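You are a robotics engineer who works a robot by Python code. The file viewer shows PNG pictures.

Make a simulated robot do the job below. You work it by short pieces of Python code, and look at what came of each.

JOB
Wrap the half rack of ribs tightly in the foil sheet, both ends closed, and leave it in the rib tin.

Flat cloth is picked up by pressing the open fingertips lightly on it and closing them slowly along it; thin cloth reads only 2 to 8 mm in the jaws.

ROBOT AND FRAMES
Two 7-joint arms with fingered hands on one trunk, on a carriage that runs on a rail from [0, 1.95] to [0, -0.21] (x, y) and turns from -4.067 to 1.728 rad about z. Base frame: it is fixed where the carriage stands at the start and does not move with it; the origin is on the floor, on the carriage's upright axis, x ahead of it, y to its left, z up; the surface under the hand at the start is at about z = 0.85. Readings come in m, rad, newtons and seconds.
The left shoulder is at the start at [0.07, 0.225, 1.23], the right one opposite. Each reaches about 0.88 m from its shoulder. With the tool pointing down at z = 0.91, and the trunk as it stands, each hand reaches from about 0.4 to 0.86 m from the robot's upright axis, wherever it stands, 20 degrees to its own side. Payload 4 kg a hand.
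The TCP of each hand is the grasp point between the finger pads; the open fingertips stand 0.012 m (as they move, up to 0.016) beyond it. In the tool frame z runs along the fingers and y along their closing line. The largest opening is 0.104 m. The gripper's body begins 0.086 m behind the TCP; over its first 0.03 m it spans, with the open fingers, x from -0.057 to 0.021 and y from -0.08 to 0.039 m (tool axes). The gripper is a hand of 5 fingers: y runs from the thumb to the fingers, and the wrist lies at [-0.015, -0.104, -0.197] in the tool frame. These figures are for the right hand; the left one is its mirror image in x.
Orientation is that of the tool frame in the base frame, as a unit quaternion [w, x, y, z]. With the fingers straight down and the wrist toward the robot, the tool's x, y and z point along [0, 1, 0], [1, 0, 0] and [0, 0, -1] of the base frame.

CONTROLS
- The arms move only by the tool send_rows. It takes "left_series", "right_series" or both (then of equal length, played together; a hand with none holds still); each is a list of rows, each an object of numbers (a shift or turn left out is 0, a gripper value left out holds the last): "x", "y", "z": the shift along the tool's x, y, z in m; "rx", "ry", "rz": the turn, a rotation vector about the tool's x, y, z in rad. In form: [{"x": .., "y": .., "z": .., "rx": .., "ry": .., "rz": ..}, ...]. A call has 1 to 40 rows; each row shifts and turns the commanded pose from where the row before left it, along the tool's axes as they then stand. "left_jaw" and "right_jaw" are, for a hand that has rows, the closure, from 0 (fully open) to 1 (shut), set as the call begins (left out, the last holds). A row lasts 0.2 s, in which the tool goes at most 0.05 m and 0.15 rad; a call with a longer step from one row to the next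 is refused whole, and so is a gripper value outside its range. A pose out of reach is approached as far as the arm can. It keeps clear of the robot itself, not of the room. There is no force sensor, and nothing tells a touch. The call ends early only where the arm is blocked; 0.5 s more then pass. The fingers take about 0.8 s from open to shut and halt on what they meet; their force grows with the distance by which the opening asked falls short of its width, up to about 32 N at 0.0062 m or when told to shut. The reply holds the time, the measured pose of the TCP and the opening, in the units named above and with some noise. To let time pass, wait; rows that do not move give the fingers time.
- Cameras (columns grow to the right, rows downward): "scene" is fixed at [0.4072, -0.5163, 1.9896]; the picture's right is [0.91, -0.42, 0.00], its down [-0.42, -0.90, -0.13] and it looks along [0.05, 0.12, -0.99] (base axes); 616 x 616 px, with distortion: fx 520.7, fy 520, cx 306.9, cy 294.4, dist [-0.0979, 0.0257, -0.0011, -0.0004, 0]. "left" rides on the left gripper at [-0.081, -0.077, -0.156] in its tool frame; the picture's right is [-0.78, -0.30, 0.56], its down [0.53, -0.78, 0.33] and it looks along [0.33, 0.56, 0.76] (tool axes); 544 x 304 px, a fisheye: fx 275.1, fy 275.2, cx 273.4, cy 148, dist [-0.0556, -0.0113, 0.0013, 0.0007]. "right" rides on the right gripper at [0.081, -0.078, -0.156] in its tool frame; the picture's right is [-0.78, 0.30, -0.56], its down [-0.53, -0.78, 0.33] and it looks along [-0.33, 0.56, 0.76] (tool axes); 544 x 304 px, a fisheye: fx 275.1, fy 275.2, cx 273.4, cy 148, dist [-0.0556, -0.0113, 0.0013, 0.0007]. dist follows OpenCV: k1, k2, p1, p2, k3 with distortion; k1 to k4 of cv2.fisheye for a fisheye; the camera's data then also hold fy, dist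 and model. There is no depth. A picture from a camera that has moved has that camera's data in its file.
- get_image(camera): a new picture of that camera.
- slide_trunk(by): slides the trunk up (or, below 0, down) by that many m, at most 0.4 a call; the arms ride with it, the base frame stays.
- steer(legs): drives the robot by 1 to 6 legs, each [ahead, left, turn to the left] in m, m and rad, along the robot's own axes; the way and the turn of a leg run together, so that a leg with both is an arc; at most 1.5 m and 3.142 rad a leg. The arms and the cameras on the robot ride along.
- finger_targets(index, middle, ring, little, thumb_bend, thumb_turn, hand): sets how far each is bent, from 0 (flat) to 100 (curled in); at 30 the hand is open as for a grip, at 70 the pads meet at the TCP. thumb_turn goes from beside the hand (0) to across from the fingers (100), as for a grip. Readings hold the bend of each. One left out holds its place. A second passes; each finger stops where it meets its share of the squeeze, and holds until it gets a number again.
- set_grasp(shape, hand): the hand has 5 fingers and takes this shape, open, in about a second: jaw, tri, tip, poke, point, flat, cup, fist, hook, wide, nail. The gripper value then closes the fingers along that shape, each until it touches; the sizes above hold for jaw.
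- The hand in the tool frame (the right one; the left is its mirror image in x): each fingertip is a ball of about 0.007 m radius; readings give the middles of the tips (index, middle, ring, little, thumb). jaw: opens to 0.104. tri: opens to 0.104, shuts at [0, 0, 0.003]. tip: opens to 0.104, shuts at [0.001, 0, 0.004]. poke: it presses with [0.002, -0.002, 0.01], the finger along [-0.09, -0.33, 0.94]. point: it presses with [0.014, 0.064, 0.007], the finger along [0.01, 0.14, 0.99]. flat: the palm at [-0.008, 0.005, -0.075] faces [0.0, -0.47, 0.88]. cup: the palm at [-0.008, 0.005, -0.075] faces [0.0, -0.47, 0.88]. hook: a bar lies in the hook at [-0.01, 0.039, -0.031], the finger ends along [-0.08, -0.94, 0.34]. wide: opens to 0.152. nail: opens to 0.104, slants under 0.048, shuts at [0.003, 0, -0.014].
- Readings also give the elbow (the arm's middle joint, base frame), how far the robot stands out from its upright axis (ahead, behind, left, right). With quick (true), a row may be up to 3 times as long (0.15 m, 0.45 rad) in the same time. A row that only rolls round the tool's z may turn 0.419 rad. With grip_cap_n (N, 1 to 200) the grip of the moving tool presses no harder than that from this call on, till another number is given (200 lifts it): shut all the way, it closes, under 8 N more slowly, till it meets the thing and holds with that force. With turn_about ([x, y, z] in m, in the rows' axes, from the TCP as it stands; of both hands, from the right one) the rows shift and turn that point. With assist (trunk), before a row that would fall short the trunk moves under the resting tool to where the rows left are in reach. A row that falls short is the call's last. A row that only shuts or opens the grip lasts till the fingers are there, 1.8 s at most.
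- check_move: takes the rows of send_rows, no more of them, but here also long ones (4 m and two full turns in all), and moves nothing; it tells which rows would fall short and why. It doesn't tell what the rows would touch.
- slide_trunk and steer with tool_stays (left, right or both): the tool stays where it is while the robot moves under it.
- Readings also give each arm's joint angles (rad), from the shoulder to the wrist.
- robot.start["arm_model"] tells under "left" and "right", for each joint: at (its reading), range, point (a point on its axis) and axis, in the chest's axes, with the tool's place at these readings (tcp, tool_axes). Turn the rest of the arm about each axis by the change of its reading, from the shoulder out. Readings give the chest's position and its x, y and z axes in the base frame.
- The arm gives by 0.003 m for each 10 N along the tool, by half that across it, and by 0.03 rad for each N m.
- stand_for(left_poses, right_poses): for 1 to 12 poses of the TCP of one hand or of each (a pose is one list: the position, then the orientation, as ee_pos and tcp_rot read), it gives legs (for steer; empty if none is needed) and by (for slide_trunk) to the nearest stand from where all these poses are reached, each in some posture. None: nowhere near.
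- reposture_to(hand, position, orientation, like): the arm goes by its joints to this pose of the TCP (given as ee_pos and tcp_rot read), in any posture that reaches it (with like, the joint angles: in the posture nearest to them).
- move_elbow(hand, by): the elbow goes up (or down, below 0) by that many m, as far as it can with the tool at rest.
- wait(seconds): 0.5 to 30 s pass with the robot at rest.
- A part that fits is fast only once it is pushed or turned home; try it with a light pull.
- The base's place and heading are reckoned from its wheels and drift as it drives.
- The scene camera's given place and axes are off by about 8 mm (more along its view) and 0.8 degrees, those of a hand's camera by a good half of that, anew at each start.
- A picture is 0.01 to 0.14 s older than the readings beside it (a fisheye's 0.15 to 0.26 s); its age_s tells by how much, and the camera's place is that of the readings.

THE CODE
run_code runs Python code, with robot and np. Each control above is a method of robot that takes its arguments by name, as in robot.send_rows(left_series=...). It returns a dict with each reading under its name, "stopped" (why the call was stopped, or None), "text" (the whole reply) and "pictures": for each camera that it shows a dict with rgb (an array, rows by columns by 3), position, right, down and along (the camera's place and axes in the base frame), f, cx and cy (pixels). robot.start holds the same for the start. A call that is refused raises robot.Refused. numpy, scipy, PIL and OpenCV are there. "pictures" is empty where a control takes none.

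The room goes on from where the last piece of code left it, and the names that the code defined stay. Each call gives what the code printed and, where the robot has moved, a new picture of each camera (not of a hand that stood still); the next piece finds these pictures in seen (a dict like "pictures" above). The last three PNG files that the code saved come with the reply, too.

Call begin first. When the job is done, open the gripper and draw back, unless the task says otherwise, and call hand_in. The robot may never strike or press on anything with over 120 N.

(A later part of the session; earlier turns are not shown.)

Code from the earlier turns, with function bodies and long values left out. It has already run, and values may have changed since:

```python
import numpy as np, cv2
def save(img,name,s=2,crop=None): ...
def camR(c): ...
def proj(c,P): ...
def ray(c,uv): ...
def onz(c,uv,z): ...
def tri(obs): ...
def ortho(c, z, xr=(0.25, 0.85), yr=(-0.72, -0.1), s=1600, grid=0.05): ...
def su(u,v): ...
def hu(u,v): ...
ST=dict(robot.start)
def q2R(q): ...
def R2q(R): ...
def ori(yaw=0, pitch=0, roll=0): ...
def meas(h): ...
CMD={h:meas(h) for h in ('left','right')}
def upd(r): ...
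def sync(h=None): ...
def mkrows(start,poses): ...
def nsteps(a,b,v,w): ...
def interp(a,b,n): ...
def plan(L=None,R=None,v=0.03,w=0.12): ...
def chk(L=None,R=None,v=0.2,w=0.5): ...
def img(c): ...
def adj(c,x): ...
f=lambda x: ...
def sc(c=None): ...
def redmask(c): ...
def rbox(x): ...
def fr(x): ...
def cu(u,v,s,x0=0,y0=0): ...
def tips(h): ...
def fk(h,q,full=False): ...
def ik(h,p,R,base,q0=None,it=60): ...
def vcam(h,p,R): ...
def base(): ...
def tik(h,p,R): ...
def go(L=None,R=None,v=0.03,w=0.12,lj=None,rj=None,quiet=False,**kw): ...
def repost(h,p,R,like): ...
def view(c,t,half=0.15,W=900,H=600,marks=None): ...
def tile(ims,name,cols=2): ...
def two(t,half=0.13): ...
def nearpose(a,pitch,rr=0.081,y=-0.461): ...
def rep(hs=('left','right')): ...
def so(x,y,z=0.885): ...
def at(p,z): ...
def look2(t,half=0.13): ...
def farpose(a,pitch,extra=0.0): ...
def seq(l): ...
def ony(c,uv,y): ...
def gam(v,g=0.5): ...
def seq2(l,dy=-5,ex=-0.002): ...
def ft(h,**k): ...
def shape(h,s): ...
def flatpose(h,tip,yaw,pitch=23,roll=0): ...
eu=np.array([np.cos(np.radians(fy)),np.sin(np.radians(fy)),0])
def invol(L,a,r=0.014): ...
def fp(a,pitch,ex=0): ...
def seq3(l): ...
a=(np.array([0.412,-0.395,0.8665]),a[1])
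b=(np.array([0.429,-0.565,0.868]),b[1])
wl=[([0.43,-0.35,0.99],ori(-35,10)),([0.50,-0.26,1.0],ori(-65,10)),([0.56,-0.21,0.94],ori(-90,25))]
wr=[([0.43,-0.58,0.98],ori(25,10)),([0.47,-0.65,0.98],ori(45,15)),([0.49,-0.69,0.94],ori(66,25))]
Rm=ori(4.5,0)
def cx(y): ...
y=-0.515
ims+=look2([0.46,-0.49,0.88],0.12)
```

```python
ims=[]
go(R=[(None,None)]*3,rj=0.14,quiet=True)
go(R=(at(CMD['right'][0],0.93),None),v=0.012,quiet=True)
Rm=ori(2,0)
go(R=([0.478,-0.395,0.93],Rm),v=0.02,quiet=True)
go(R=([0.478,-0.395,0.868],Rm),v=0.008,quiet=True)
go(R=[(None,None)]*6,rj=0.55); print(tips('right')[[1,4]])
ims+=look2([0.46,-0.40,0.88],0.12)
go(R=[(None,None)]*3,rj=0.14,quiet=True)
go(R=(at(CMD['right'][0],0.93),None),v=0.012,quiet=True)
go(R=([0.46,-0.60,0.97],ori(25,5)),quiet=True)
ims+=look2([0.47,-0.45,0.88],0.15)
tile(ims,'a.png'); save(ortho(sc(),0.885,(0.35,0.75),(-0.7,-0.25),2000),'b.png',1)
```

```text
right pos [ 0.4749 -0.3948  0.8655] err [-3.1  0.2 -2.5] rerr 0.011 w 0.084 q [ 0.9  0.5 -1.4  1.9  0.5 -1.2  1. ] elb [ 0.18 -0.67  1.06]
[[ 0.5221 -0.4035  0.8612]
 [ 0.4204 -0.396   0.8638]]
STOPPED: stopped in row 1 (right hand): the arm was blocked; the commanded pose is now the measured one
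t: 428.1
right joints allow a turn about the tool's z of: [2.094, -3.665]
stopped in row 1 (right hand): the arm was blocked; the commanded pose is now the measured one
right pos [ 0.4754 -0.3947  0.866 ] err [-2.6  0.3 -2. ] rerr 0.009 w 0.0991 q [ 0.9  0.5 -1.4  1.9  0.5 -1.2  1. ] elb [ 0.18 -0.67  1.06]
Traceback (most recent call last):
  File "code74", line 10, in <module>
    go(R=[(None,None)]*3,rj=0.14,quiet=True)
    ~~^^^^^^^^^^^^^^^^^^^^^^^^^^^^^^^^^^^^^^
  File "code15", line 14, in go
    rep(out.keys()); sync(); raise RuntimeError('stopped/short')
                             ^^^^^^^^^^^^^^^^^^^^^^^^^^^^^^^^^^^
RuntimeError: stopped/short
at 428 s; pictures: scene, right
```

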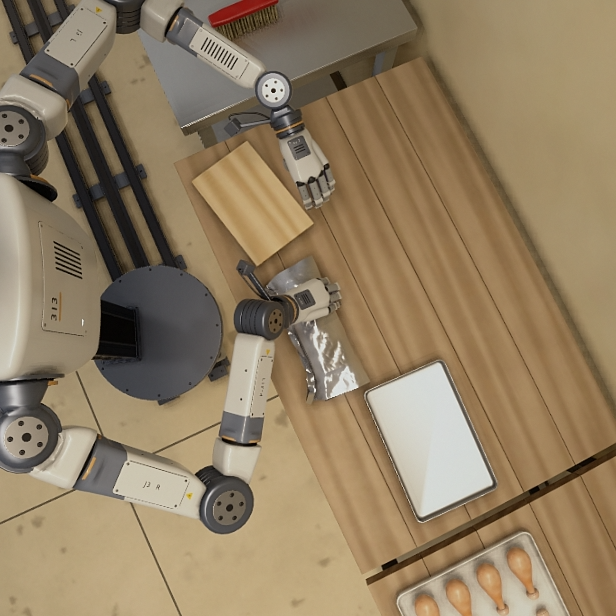

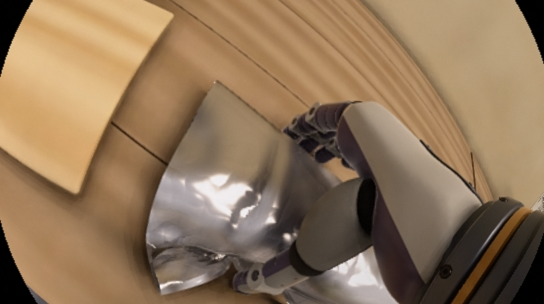

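```python
print(ST['text']); print(tips('right'))
tile(look2([0.45,-0.40,0.87],0.09),'a.png')
```

```text
t: 428.1
left_ee_pos: [0.5601, -0.2095, 0.9406]
left_tcp_rot: [0.216, 0.976, 0.0, -0.004]
left_grip_width: 0.0256
left_shape: jaw
left_bend: [60.0, 60.0, 60.0, 60.0, 60.0, 100.0]
left_fingertips: [[-0.0056, 0.0201, 0.0041], [0.0112, 0.0201, 0.0036], [0.0273, 0.0207, 0.0004], [0.0418, 0.0226, -0.0121], [-0.0013, -0.0211, 0.003]]
left_joint angles: [1.173, 1.1, -1.527, 1.7, 2.463, -0.602, -1.347]
left_elbow: [0.3828, 0.2064, 1.1681]
right_ee_pos: [0.4754, -0.3947, 0.866]
right_tcp_rot: [0.0, 0.691, 0.722, 0.001]
right_grip_width: 0.0991
right_shape: wide
right_bend: [37.0, 37.0, 36.0, 37.0, 33.0, 100.0]
right_fingertips: [[0.0056, 0.0501, 0.0031], [-0.011, 0.0509, 0.0038], [-0.0283, 0.0521, -0.0005], [-0.0431, 0.0516, -0.0157], [-0.0001, -0.0531, 0.0037]]
right_joint angles: [0.942, 0.525, -1.37, 1.899, 0.483, -1.236, 1.011]
right_elbow: [0.1771, -0.6701, 1.0596]
right joints allow a turn about the tool's z of: [2.094, -3.665]
trunk travel left (down, up): [-0.73, 0.21]
robot x, y, heading: [0.0009, -0.21, -0.329]
stands out: [0.591, 0.893, 2.289, 0.446]
chest position: [-0.0006, -0.2079, 1.2346]
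chest axes: [[0.9455, -0.3255, 0.0], [0.3255, 0.9455, 0.0001], [-0.0001, -0.0001, 1.0]]
stopped in row 1 (right hand): the arm was blocked; the commanded pose is now the measured one
[[ 0.5252 -0.3869  0.863 ]
 [ 0.5267 -0.4035  0.8623]
 [ 0.5287 -0.4207  0.8665]
 [ 0.5288 -0.4355  0.8817]
 [ 0.4224 -0.3971  0.8622]]
at 429 s; pictures: a.png
```

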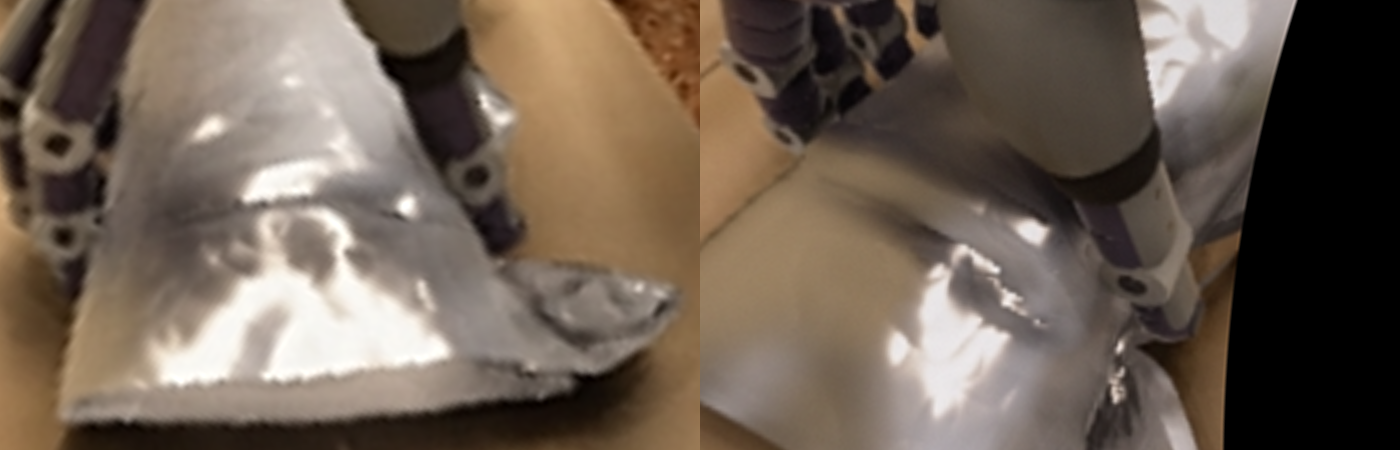

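```python
go(R=([0.476,-0.395,0.870],Rm),v=0.002)
go(R=[(None,None)]*3,rj=0.14)
ims=look2([0.45,-0.40,0.87],0.10)
go(R=(at(CMD['right'][0],0.93),None),v=0.008,quiet=True)
go(R=([0.46,-0.60,0.97],ori(25,5)),quiet=True)
ims+=look2([0.47,-0.45,0.88],0.15)
tile(ims,'a.png'); save(ortho(sc(),0.885,(0.35,0.75),(-0.7,-0.25),2000),'b.png',1)
```

```text
right pos [ 0.4763 -0.395   0.8693] err [ 0.3  0.  -0.7] rerr 0.009 w 0.086 q [ 0.9  0.5 -1.4  1.9  0.5 -1.2  1. ] elb [ 0.18 -0.67  1.06]
right pos [ 0.4744 -0.394   0.87  ] err [-1.6  1.   0. ] rerr 0.007 w 0.1313 q [ 0.9  0.5 -1.4  1.9  0.5 -1.3  1. ] elb [ 0.18 -0.67  1.06]
at 436 s; pictures: scene, right, a.png, b.png
```

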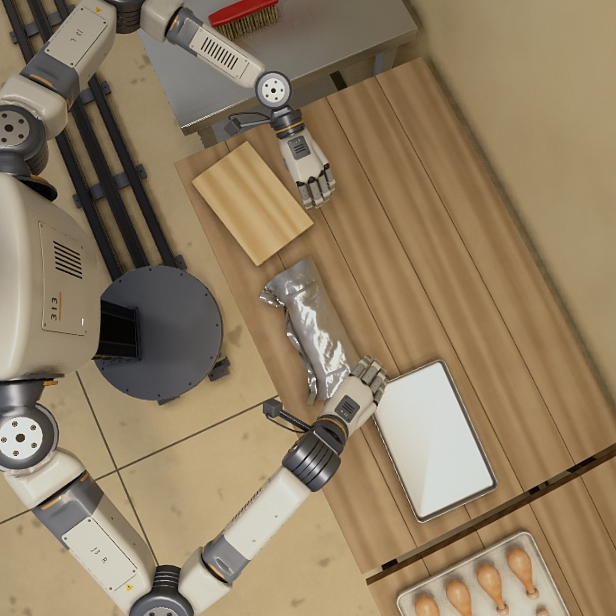

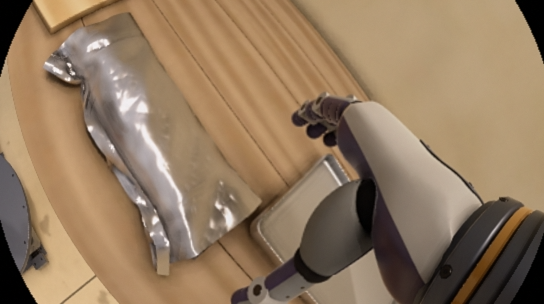

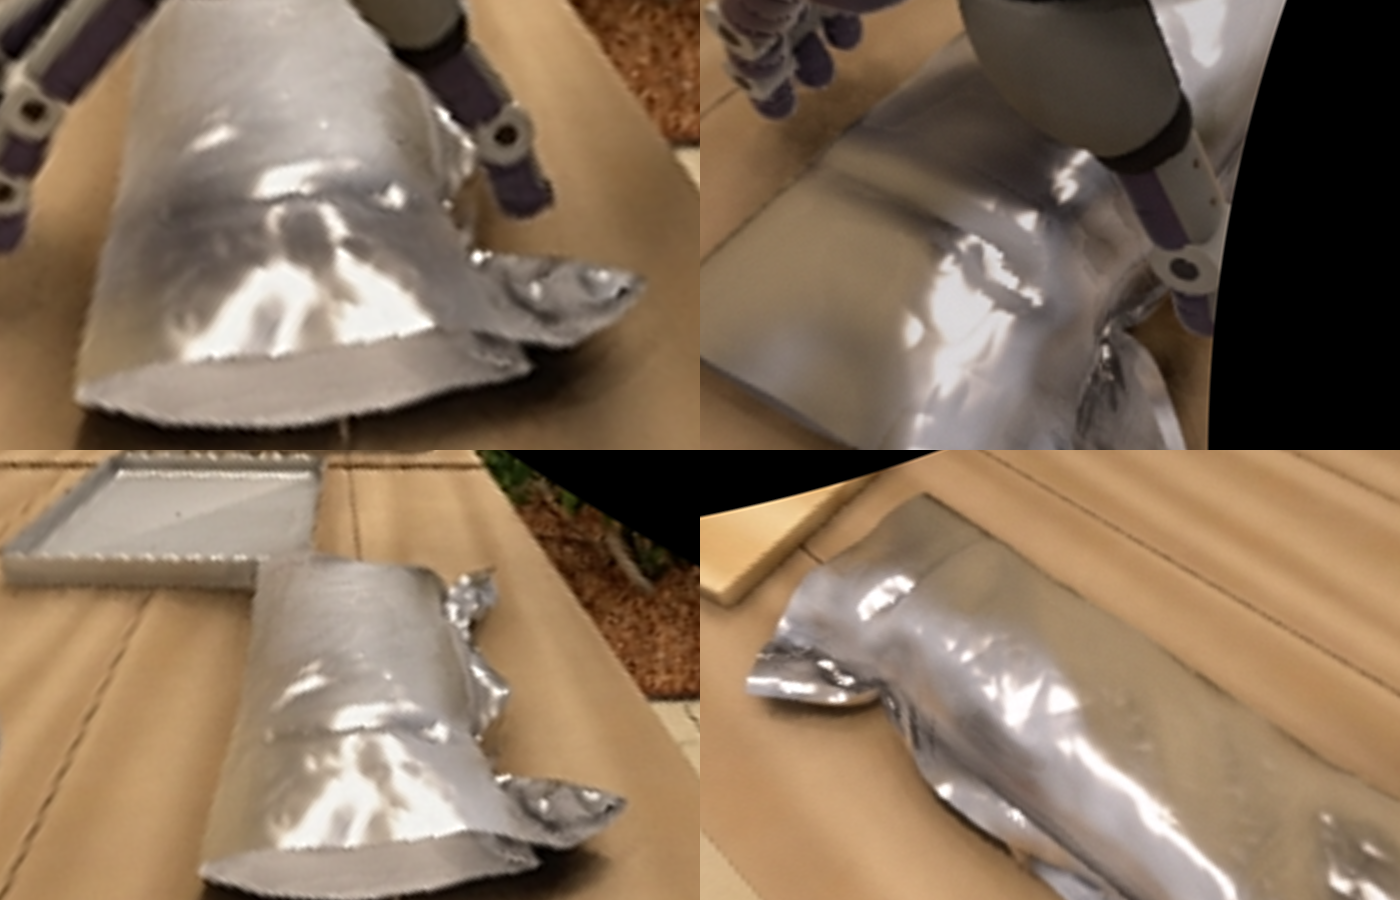

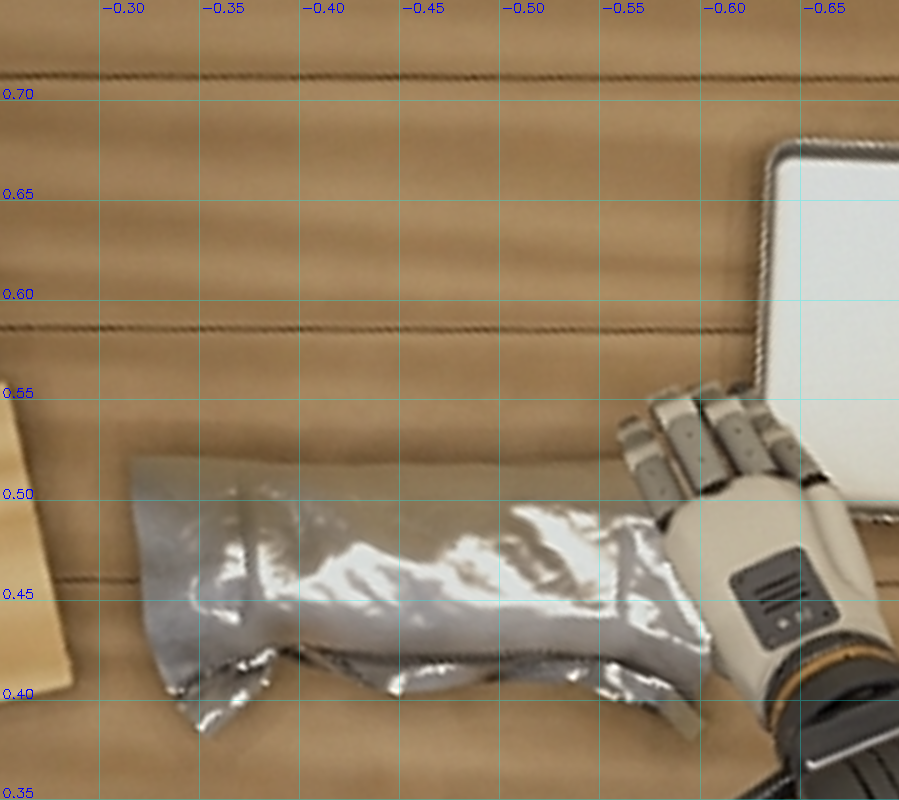

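```python
Rm=ori(0.5,0)
go(R=([0.472,-0.452,0.94],Rm),quiet=True)
go(R=([0.471,-0.452,0.871],Rm),v=0.008)
go(R=[(None,None)]*7,rj=0.6,grip_cap_n=14); print(tips('right')[[1,4]])
go(R=([0.471,-0.452,0.874],Rm),v=0.002,quiet=True)
Rm=ori(-18,0); pc=np.array([0.46,-0.50,0.874])+Rm[:,0]*0.010
go(R=(pc,Rm),v=0.006,w=0.03)
go(R=(at(pc,0.871),Rm),v=0.002,quiet=True)
ims=look2([0.48,-0.42,0.88],0.13)
go(R=(at(pc,0.873),Rm),rj=0.14,v=0.0007)
go(R=(at(pc,0.94),Rm),v=0.01,quiet=True)
go(R=([0.42,-0.70,0.98],ori(35,5)),quiet=True)
ims+=look2([0.46,-0.50,0.88],0.17)
tile(ims,'a.png'); save(ortho(sc(),0.88,(0.3,0.65),(-0.72,-0.27),2200),'b.png',1)
```

```text
right pos [ 0.4717 -0.4513  0.87  ] err [ 0.7  0.7 -1. ] rerr 0.005 w 0.1313 q [ 1.   0.7 -1.3  1.9  0.5 -1.2  1. ] elb [ 0.15 -0.7   1.08]
right pos [ 0.4713 -0.4511  0.8703] err [ 0.3  0.9 -0.7] rerr 0.008 w 0.0825 q [ 1.   0.7 -1.3  1.9  0.5 -1.2  1. ] elb [ 0.15 -0.7   1.08]
[[ 0.5186 -0.4615  0.8666]
 [ 0.4178 -0.4499  0.8681]]
right pos [ 0.4622 -0.4906  0.8723] err [-0.9 -0.1 -1.7] rerr 0.006 w 0.0828 q [ 0.9  0.7 -1.3  2.   0.4 -1.4  1.2] elb [ 0.13 -0.7   1.07]
right pos [ 0.4636 -0.4899  0.8724] err [ 0.5  0.6 -0.6] rerr 0.006 w 0.1314 q [ 0.9  0.7 -1.3  2.   0.4 -1.4  1.2] elb [ 0.13 -0.7   1.07]
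at 452 s; pictures: scene, right, a.png, b.png
```

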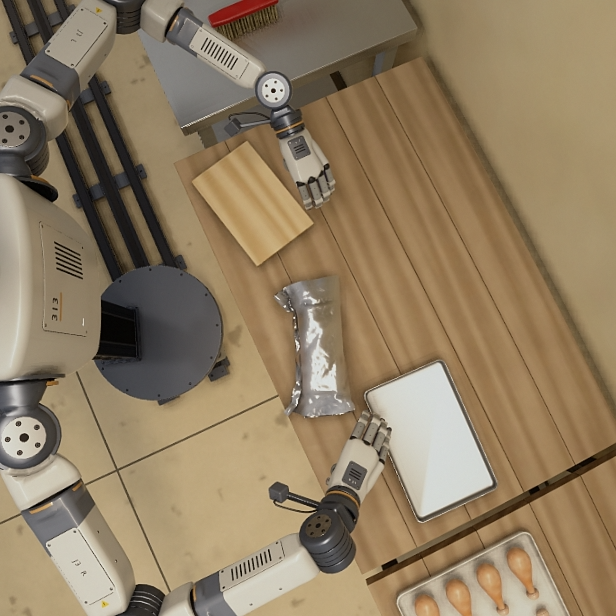

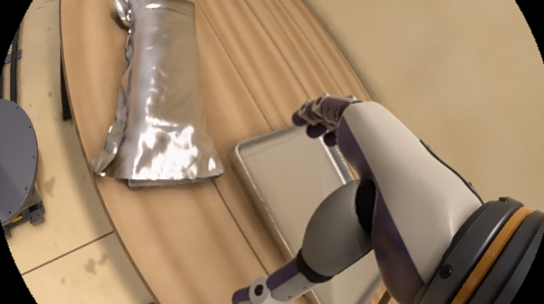

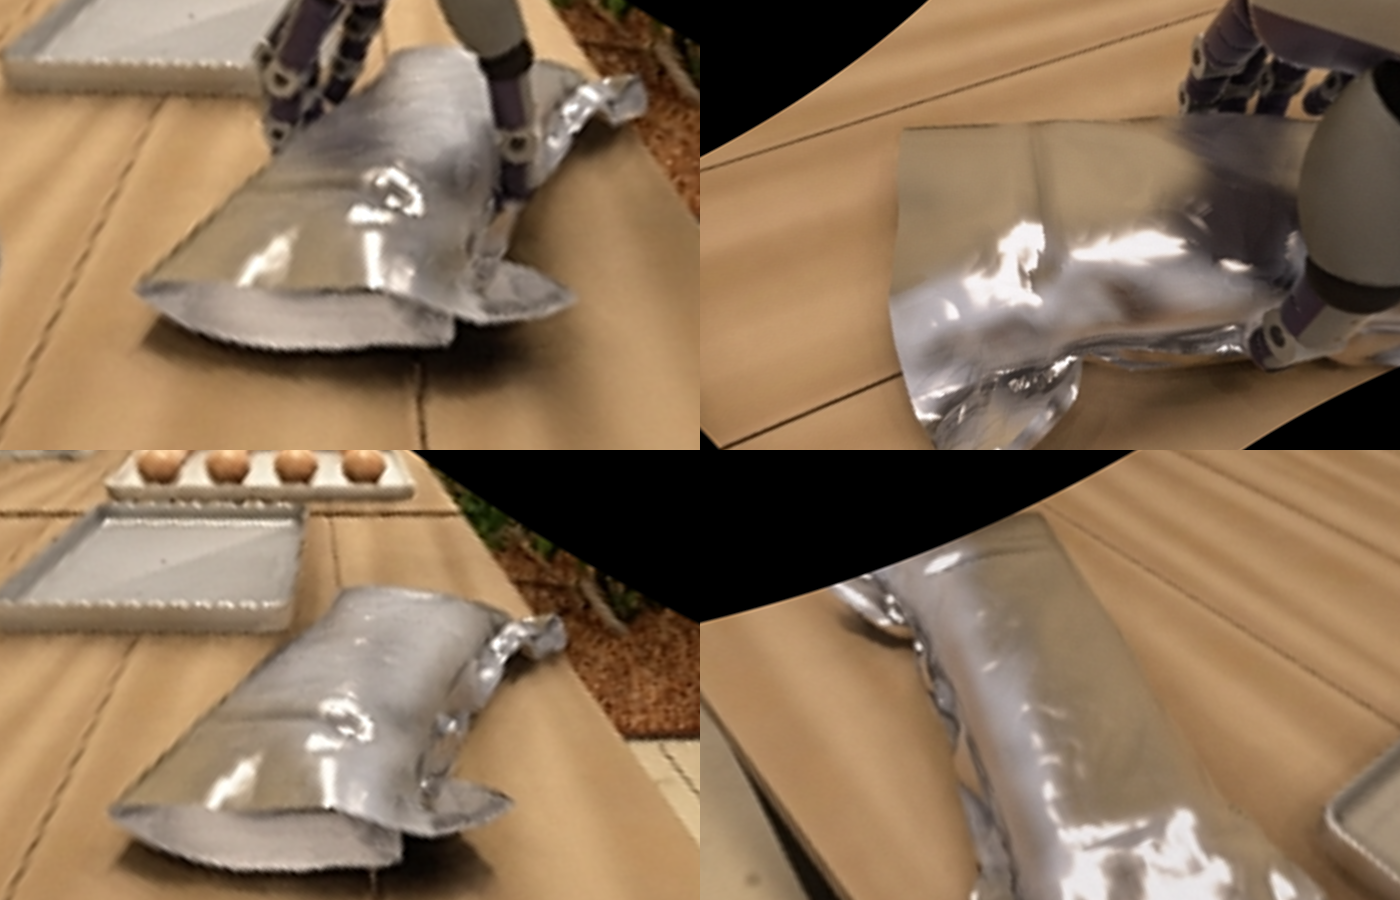

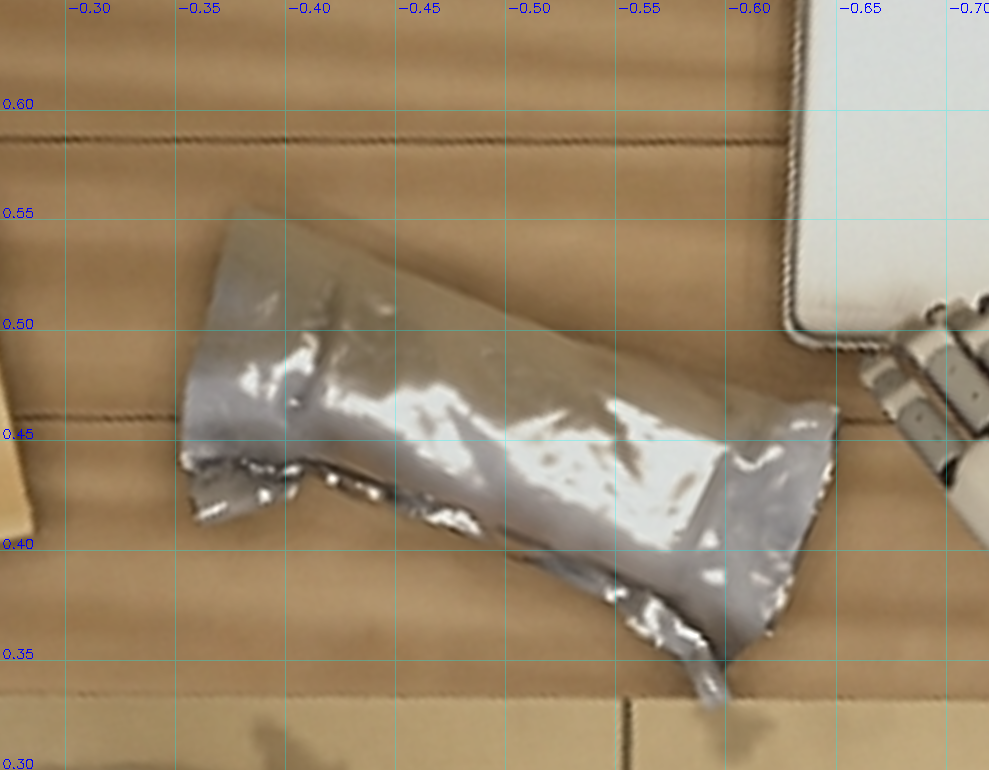

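```python
PY=-20.0; C=np.array([0.457,-0.499,0]); eu=np.array([np.cos(np.radians(PY)),np.sin(np.radians(PY)),0]); ev=np.array([-eu[1],eu[0],0])
def P(u,v,z): return C+u*eu+v*ev+[0,0,z]
def UV(p): 
    d=np.atleast_2d(p)-C; return np.c_[d@eu,d@ev,d[:,2]]
def portho(c,z,ur=(-0.11,0.09),vr=(-0.18,0.18),s=3000):
    H=int((ur[1]-ur[0])*s);W_=int((vr[1]-vr[0])*s)
    U,V=np.meshgrid(ur[1]-(np.arange(H)+.5)/s,vr[1]-(np.arange(W_)+.5)/s,indexing='ij')
    uv=proj(c,C+U[...,None]*eu+V[...,None]*ev+[0,0,z]).astype(np.float32)
    im=cv2.remap(c['rgb'],uv[...,0],uv[...,1],cv2.INTER_CUBIC); ov=im.copy()
    for u in np.arange(-0.2,0.21,0.05):
        r=int((ur[1]-u)*s); cv2.line(ov,(0,r),(W_,r),(0,255,255),1); cv2.putText(ov,'%.2f'%u,(2,r-2),0,0.5,(0,0,255),2)
    for v in np.arange(-0.25,0.26,0.05):
        q=int((vr[1]-v)*s); cv2.line(ov,(q,0),(q,H),(0,255,255),1); cv2.putText(ov,'%.2f'%v,(q+2,14),0,0.5,(0,0,255),2)
    return cv2.addWeighted(im,0.65,ov,0.35,0)
def avg(cam,n=4):
    cs=[img(cam) for _ in range(n)]; c=cs[-1]; c['rgb']=np.mean([x['rgb'] for x in cs],0).astype(np.uint8)
    return sc(c) if cam=='scene' else c
pr,Rr2=P(-0.07,0.03,0.945),ori(PY+12,32)
print(proj(vcam('right',pr,Rr2),[P(0,0.13,0.875),P(0,0.18,0.875)])); tik('right',pr,Rr2)
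pl,Rl=P(0.0,0.20,0.92),ori(PY-90,35); tik('left',pl,Rl)
go(R=(at(CMD['right'][0],0.99),None),quiet=True); shape('right','jaw')
chk(L=(pl,Rl),R=[([0.42,-0.55,0.99],ori(5,20)),(pr,Rr2)])
go(R=[([0.42,-0.55,0.99],ori(5,20)),(pr,Rr2)],rj=0.8,w=0.1)
go(L=(pl,Rl),lj=0.6,w=0.08)
vl=view(avg('left'),P(-0.01,0.13,0.875),0.09); vr=view(avg('right'),P(0,0.12,0.875),0.09)
tile([vl,vr],'a.png',1); s=avg('scene'); save(portho(s,0.875),'b.png',1)
```

```text
[[163.907  144.5549]
 [130.8241 115.2826]]
right ik err 0.0000 [ 0.35  0.75 -1.04  2.4  -0.37 -1.24  1.14] elbow [ 0.0166 -0.6833  0.9909] wrist [ 0.2087 -0.4349  1.057 ] cam [ 0.2648 -0.3445  1.0367]
left ik err 0.0000 [ 1.07  0.77 -1.43  1.43  2.62 -0.88 -1.66] elbow [0.426  0.1194 1.1108] wrist [ 0.6073 -0.13    1.0217] cam [ 0.5023 -0.1403  1.003 ]
right jaw [30.0, 30.0, 30.0, 30.0, 35.0, 98.0] [[0.0058, 0.0591, 0.003], [-0.0108, 0.0599, 0.0039], [-0.0281, 0.0603, 0.0001], [-0.0429, 0.0583, -0.0201], [0.0004, -0.0601, 0.0009]]
every row is in reach
left fingertips at the last pose, as now bent (base frame): [[0.513, -0.327, 0.928], [0.529, -0.332, 0.928], [0.545, -0.336, 0.932], [0.561, -0.337, 0.943], [0.531, -0.297, 0.906]]
right fingertips at the last pose, as now bent (base frame): [[0.453, -0.448, 0.973], [0.452, -0.465, 0.973], [0.448, -0.481, 0.976], [0.434, -0.495, 0.992], [0.352, -0.44, 0.912]]
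right pos [ 0.4027 -0.4468  0.9437] err [ 1.2  0.1 -1.3] rerr 0.013 w 0.02 q [ 0.5  0.8 -1.2  2.4 -0.4 -1.3  1.2] elb [ 0.03 -0.7   1.01]
left pos [ 0.5242 -0.311   0.9196] err [-1.2  0.1 -0.4] rerr 0.002 w 0.0392 q [ 1.   0.8 -1.3  1.4  2.5 -0.9 -1.6] elb [0.42 0.12 1.09]
at 457 s; pictures: scene, right, left, a.png, b.png
```

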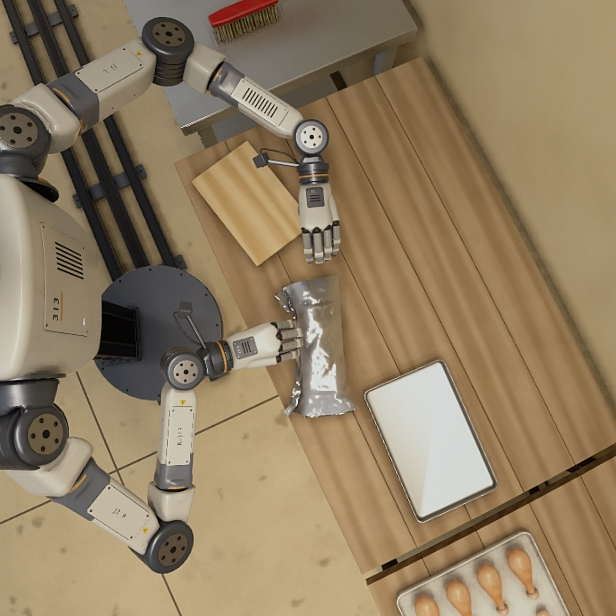

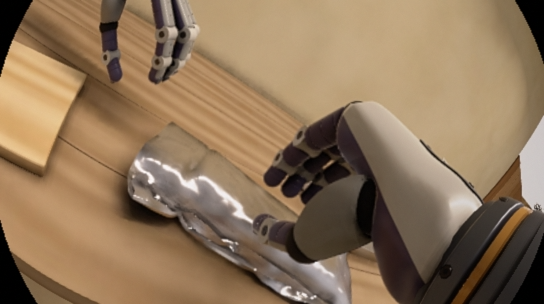

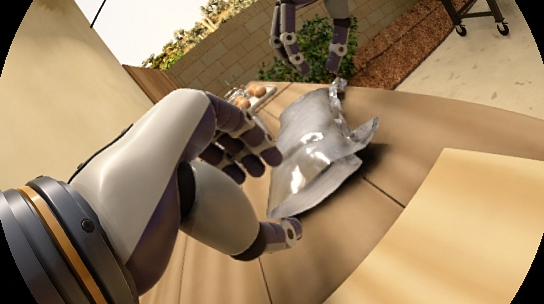

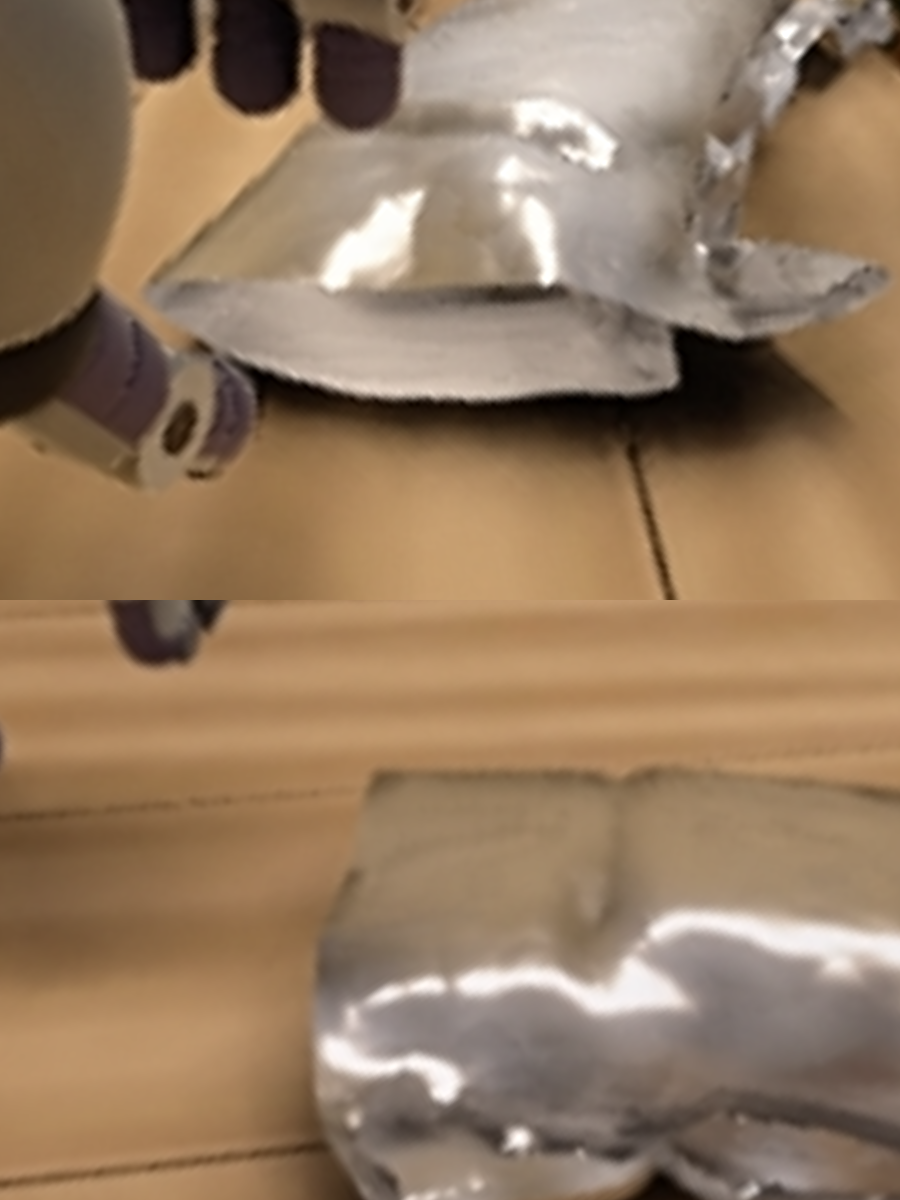

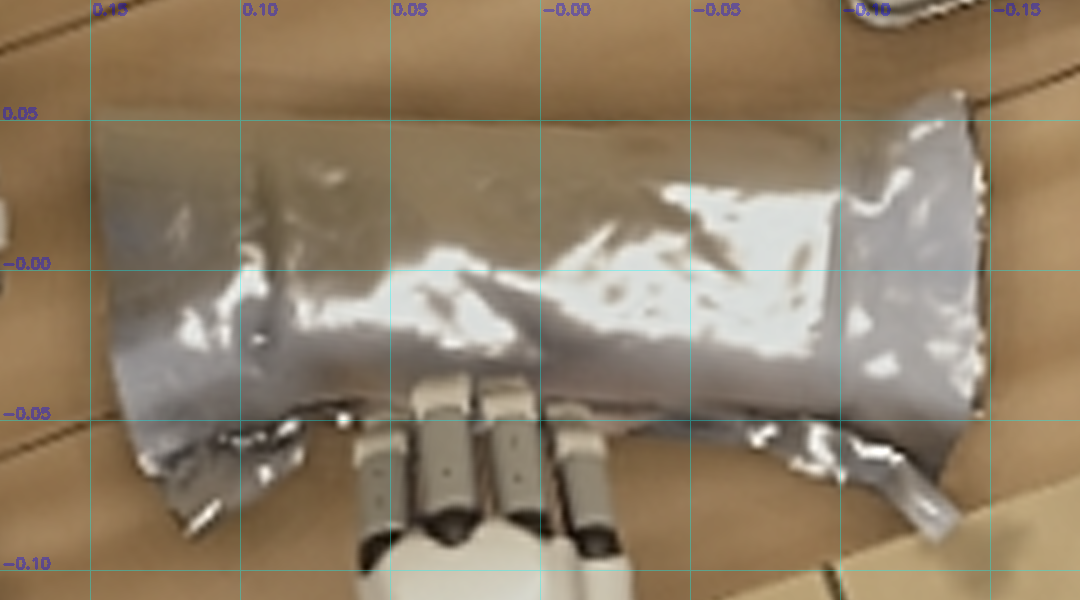

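```python
def onv(c,uv,v):
    r=ray(c,uv); t=(v-(c['position']-C)@ev)/(r@ev); return UV(c['position']+r*t[:,None])
print(onv(vl,[[145,292],[330,285],[450,287],[560,287],[320,385],[450,400],[678,390],[675,325],[740,338],[885,272]],0.143))
print(UV(tri([(vl,(145,292)),(vr,(372,173))])[0]))
print(onv(vl,[[450,125]],0.095))
```

```text
[[ 0.0514  0.143   0.8734]
 [ 0.0102  0.143   0.8816]
 [-0.0142  0.143   0.8851]
 [-0.0352  0.143   0.8885]
 [ 0.0135  0.143   0.8583]
 [-0.0142  0.143   0.8601]
 [-0.0581  0.143   0.8708]
 [-0.0565  0.143   0.8842]
 [-0.0681  0.143   0.8835]
 [-0.0903  0.143   0.9001]]
[[0.0489 0.1467 0.8752]]
[[0.0012 0.095  0.8982]]
at 457 s; pictures: none, as the robot has not moved
```

```python
def tipoff(j): return 0.007+0.052*(1-j)
def endpose(side,u,v,z,pitch,j=None,roll=0):
    # side +1: left end with left hand; -1: right end with right hand. If j is given, (u,v,z) is the thumb tip centre, else the TCP
    R=ori(PY-90*side,pitch,roll); p=P(u,side*v,z)
    if j is not None: p=p-R@np.array([0,-tipoff(j),0.003])
    return (p,R)
wp=[endpose(1,-0.032,0.165,0.875,43,0.45),endpose(1,-0.032,0.160,0.859,43,0.45),endpose(1,-0.032,0.134,0.859,43,0.45)]
chk(L=wp+[endpose(1,-0.005,0.112,0.889,0),endpose(1,-0.005,0.105,0.893,-25)],v=0.03,w=0.12)
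go(R=(P(-0.07,0.055,0.935),ori(PY+8,40)),w=0.06)
go(L=wp[0],lj=0.45,v=0.012,w=0.06)
go(L=wp[1],v=0.004); print(UV(tips('left')))
def lookL(): return [view(img('left'),P(-0.01,0.125,0.875),0.085,700,450),view(img('right'),P(0,0.125,0.88),0.085,700,450)]
ims=lookL()
go(L=wp[2],v=0.004); print(UV(tips('left')))
ims+=lookL(); tile(ims,'a.png')
```

```text
every row is in reach
left fingertips at the last pose, as now bent (base frame): [[0.475, -0.418, 0.879], [0.491, -0.425, 0.878], [0.505, -0.433, 0.881], [0.518, -0.444, 0.892], [0.498, -0.374, 0.903]]
right pos [ 0.4113 -0.4238  0.9344] err [ 1.3 -0.4 -0.6] rerr 0.007 w 0.0197 q [ 0.4  0.7 -1.2  2.3 -0.7 -1.3  1.3] elb [ 0.04 -0.66  0.98]
left pos [ 0.4755 -0.3558  0.9007] err [ 0.3 -0.3 -0.8] rerr 0.004 w 0.0574 q [ 0.8  0.7 -1.2  1.5  2.5 -0.8 -1.6] elb [0.39 0.1  1.04]
left pos [ 0.4749 -0.3588  0.8849] err [ 1.5  1.4 -0.6] rerr 0.003 w 0.0572 q [ 0.8  0.6 -1.1  1.4  2.5 -0.9 -1.7] elb [0.39 0.1  1.03]
[[-0.0367  0.1095  0.9054]
 [-0.02    0.1089  0.9069]
 [-0.0045  0.1118  0.9091]
 [ 0.0115  0.1176  0.919 ]
 [-0.0311  0.1621  0.8579]]
left pos [ 0.4645 -0.3838  0.8867] err [-0.1  0.9  1.2] rerr 0.005 w 0.0574 q [ 0.8  0.6 -1.2  1.4  2.4 -0.8 -1.6] elb [0.39 0.08 1.02]
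[[-0.0378  0.0824  0.9071]
 [-0.0211  0.0818  0.9086]
 [-0.0056  0.0848  0.9108]
 [ 0.0104  0.0906  0.9207]
 [-0.0316  0.1363  0.8592]]
at 463 s; pictures: scene, right, left, a.png
```

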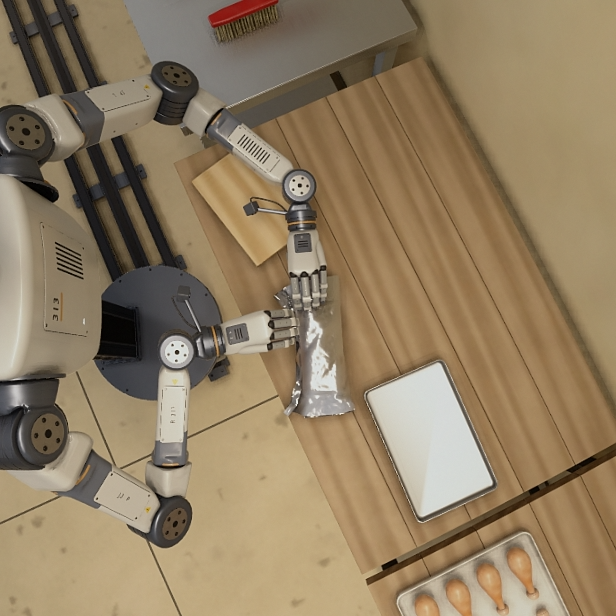

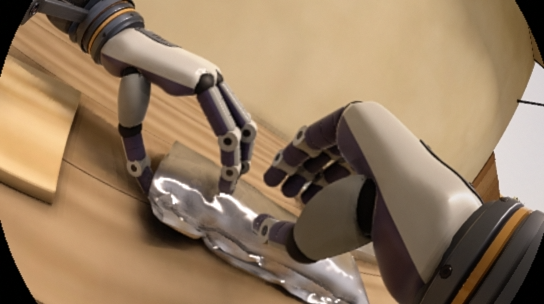

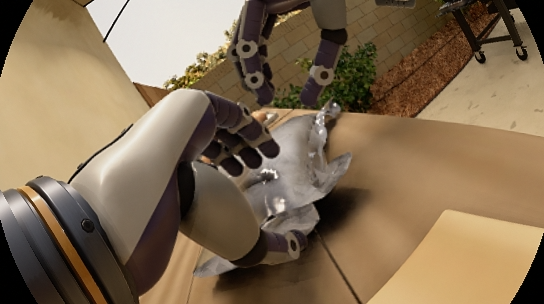

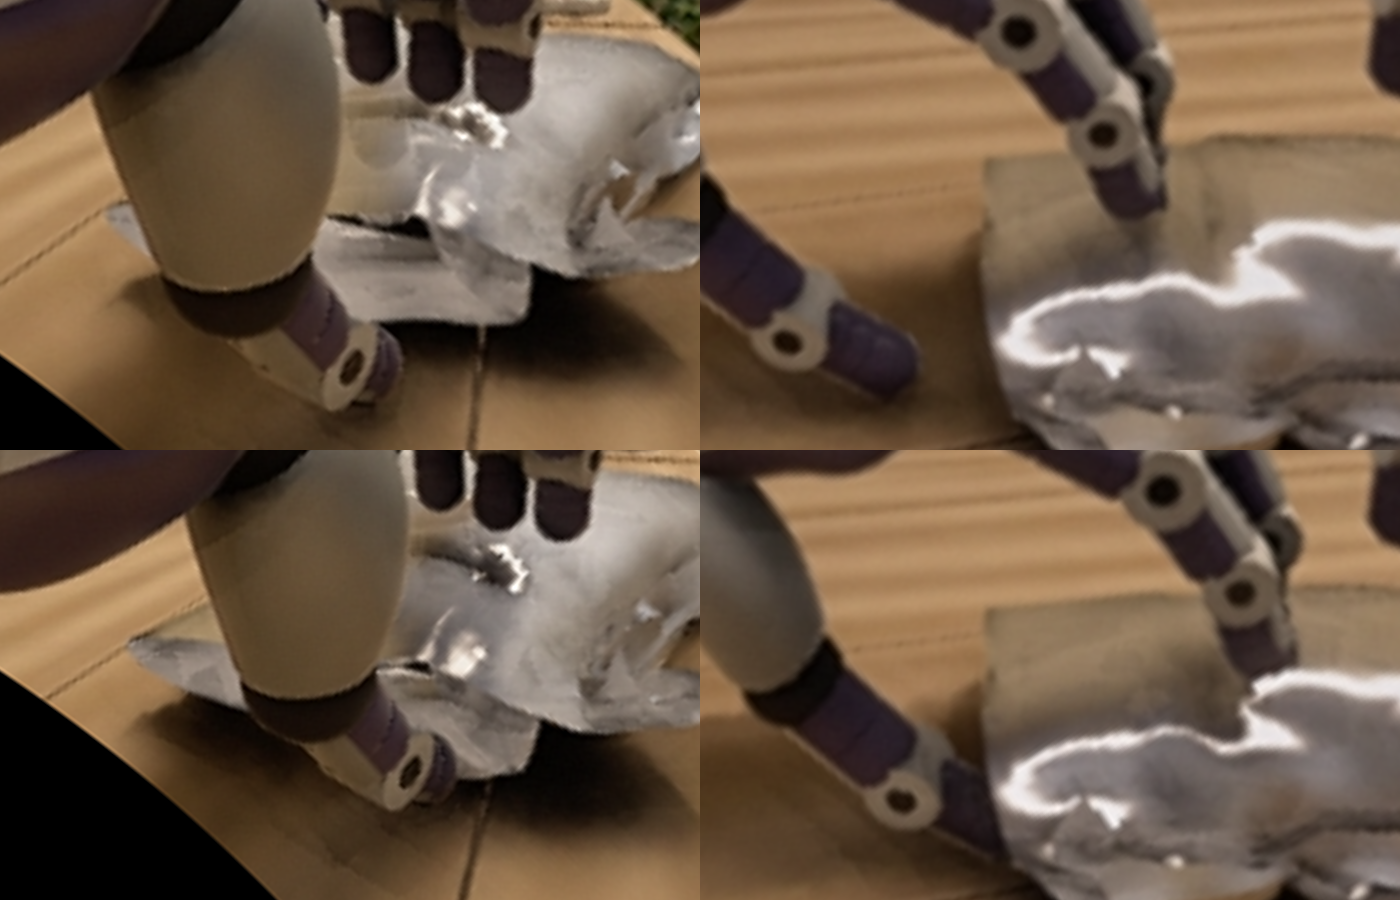

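```python
a=view(avg('left'),P(-0.025,0.135,0.868),0.045,700,450)
go(L=endpose(1,-0.030,0.131,0.867,43,0.45),v=0.002); print(UV(tips('left'))[4])
b=view(avg('left'),P(-0.025,0.135,0.868),0.045,700,450)
tile([a,b]+lookL(),'a.png')
```

```text
left pos [ 0.4669 -0.3876  0.8932] err [ 1.5  0.6 -0.3] rerr 0.005 w 0.0576 q [ 0.8  0.6 -1.2  1.4  2.4 -0.8 -1.6] elb [0.4  0.08 1.03]
[-0.028   0.1335  0.8657]
at 464 s; pictures: scene, left, a.png
```

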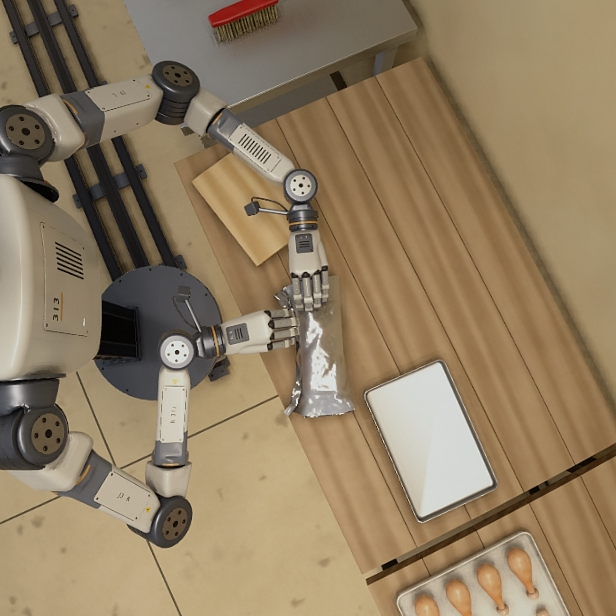

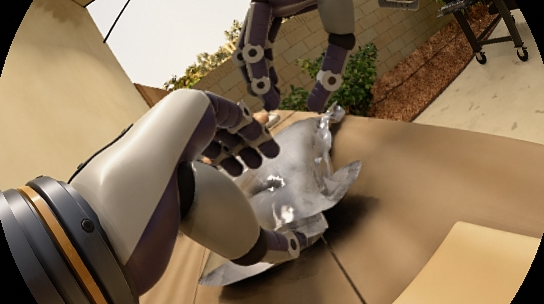

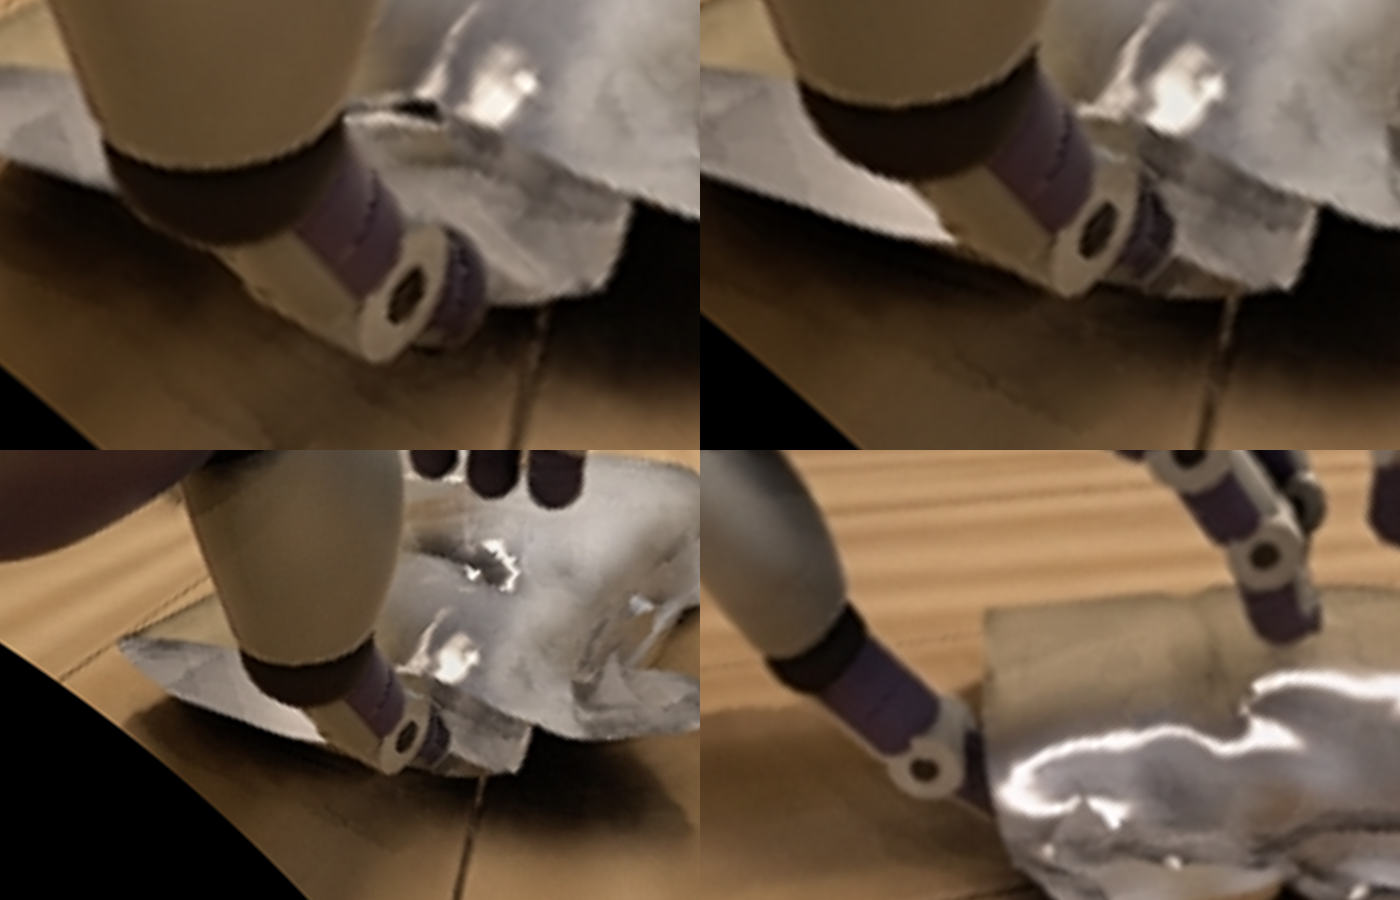

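```python
print(UV(tri([(vl,(678,390)),(b,(590,290))])[0]),tri([(vl,(678,390)),(b,(590,290))])[1])
go(L=endpose(1,-0.030,0.165,0.868,43,0.45),v=0.005,quiet=True)
go(L=(P(0.04,0.235,0.905),ori(PY-92,48)),v=0.012,w=0.05)
v1=view(avg('left'),P(-0.01,0.13,0.872),0.08,900,500)
go(L=(P(0.12,0.21,0.905),ori(PY-105,42)),v=0.012,w=0.05)
v2=view(avg('left'),P(-0.01,0.13,0.872),0.08,900,500)
print(UV(v1['position']),UV(v2['position']))
tile([v1,v2],'a.png',1)
```

```text
[[-0.0569  0.132   0.8655]] [0.0013, 0.0013]
left pos [ 0.5775 -0.2913  0.9038] err [ 2.5  0.6 -1.2] rerr 0.002 w 0.0576 q [ 0.8  0.6 -0.9  1.   2.5 -1.3 -1.8] elb [0.41 0.07 1.03]
t: 470.3
left hand out of reach, approached as far as the arm can: row 5 (row 5: the arm is stretched; short by 0.008 m and 0.017 rad)
left joints allow a turn about the tool's z of: [0.0, 0.0]
left pos [ 0.6165 -0.3231  0.9048] err [-25.1  19.6  -0.2] rerr 0.098 w 0.0576 q [ 1.1  0.2 -1.   0.2  2.4 -1.7 -1.9] elb [ 0.45 -0.07  1.09]
Traceback (most recent call last):
  File "code82", line 6, in <module>
    go(L=(P(0.12,0.21,0.905),ori(PY-105,42)),v=0.012,w=0.05)
    ~~^^^^^^^^^^^^^^^^^^^^^^^^^^^^^^^^^^^^^^^^^^^^^^^^^^^^^^
  File "code15", line 14, in go
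    rep(out.keys()); sync(); raise RuntimeError('stopped/short')
                             ^^^^^^^^^^^^^^^^^^^^^^^^^^^^^^^^^^^
RuntimeError: stopped/short
at 470 s; pictures: scene, left
```

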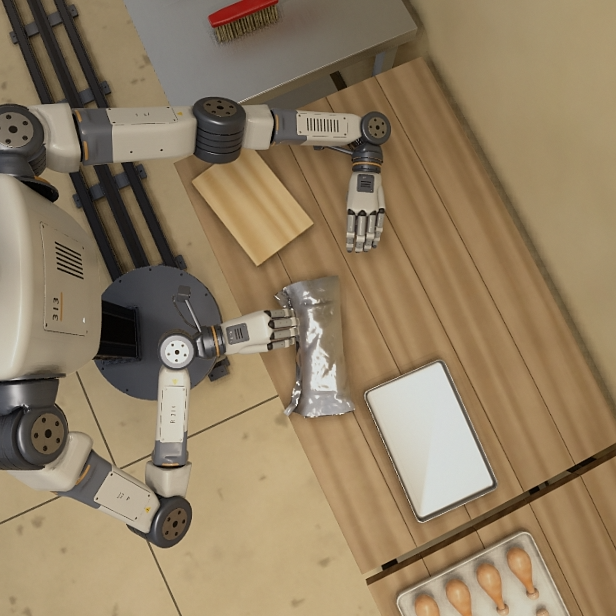

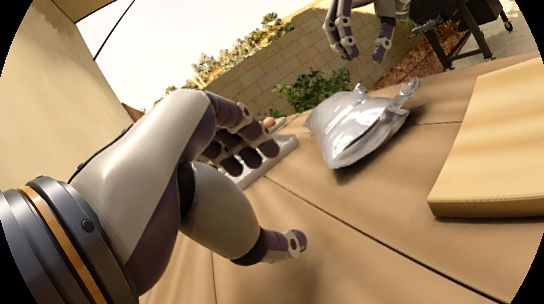

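```python
v2=view(avg('left'),P(-0.01,0.13,0.872),0.08,900,500)
print(UV(v1['position']),UV(v2['position']))
tile([v1,v2],'a.png',1)
```

```text
[[-0.0354  0.4074  0.9514]] [[0.0345 0.3947 0.9614]]
at 470 s; pictures: a.png
```

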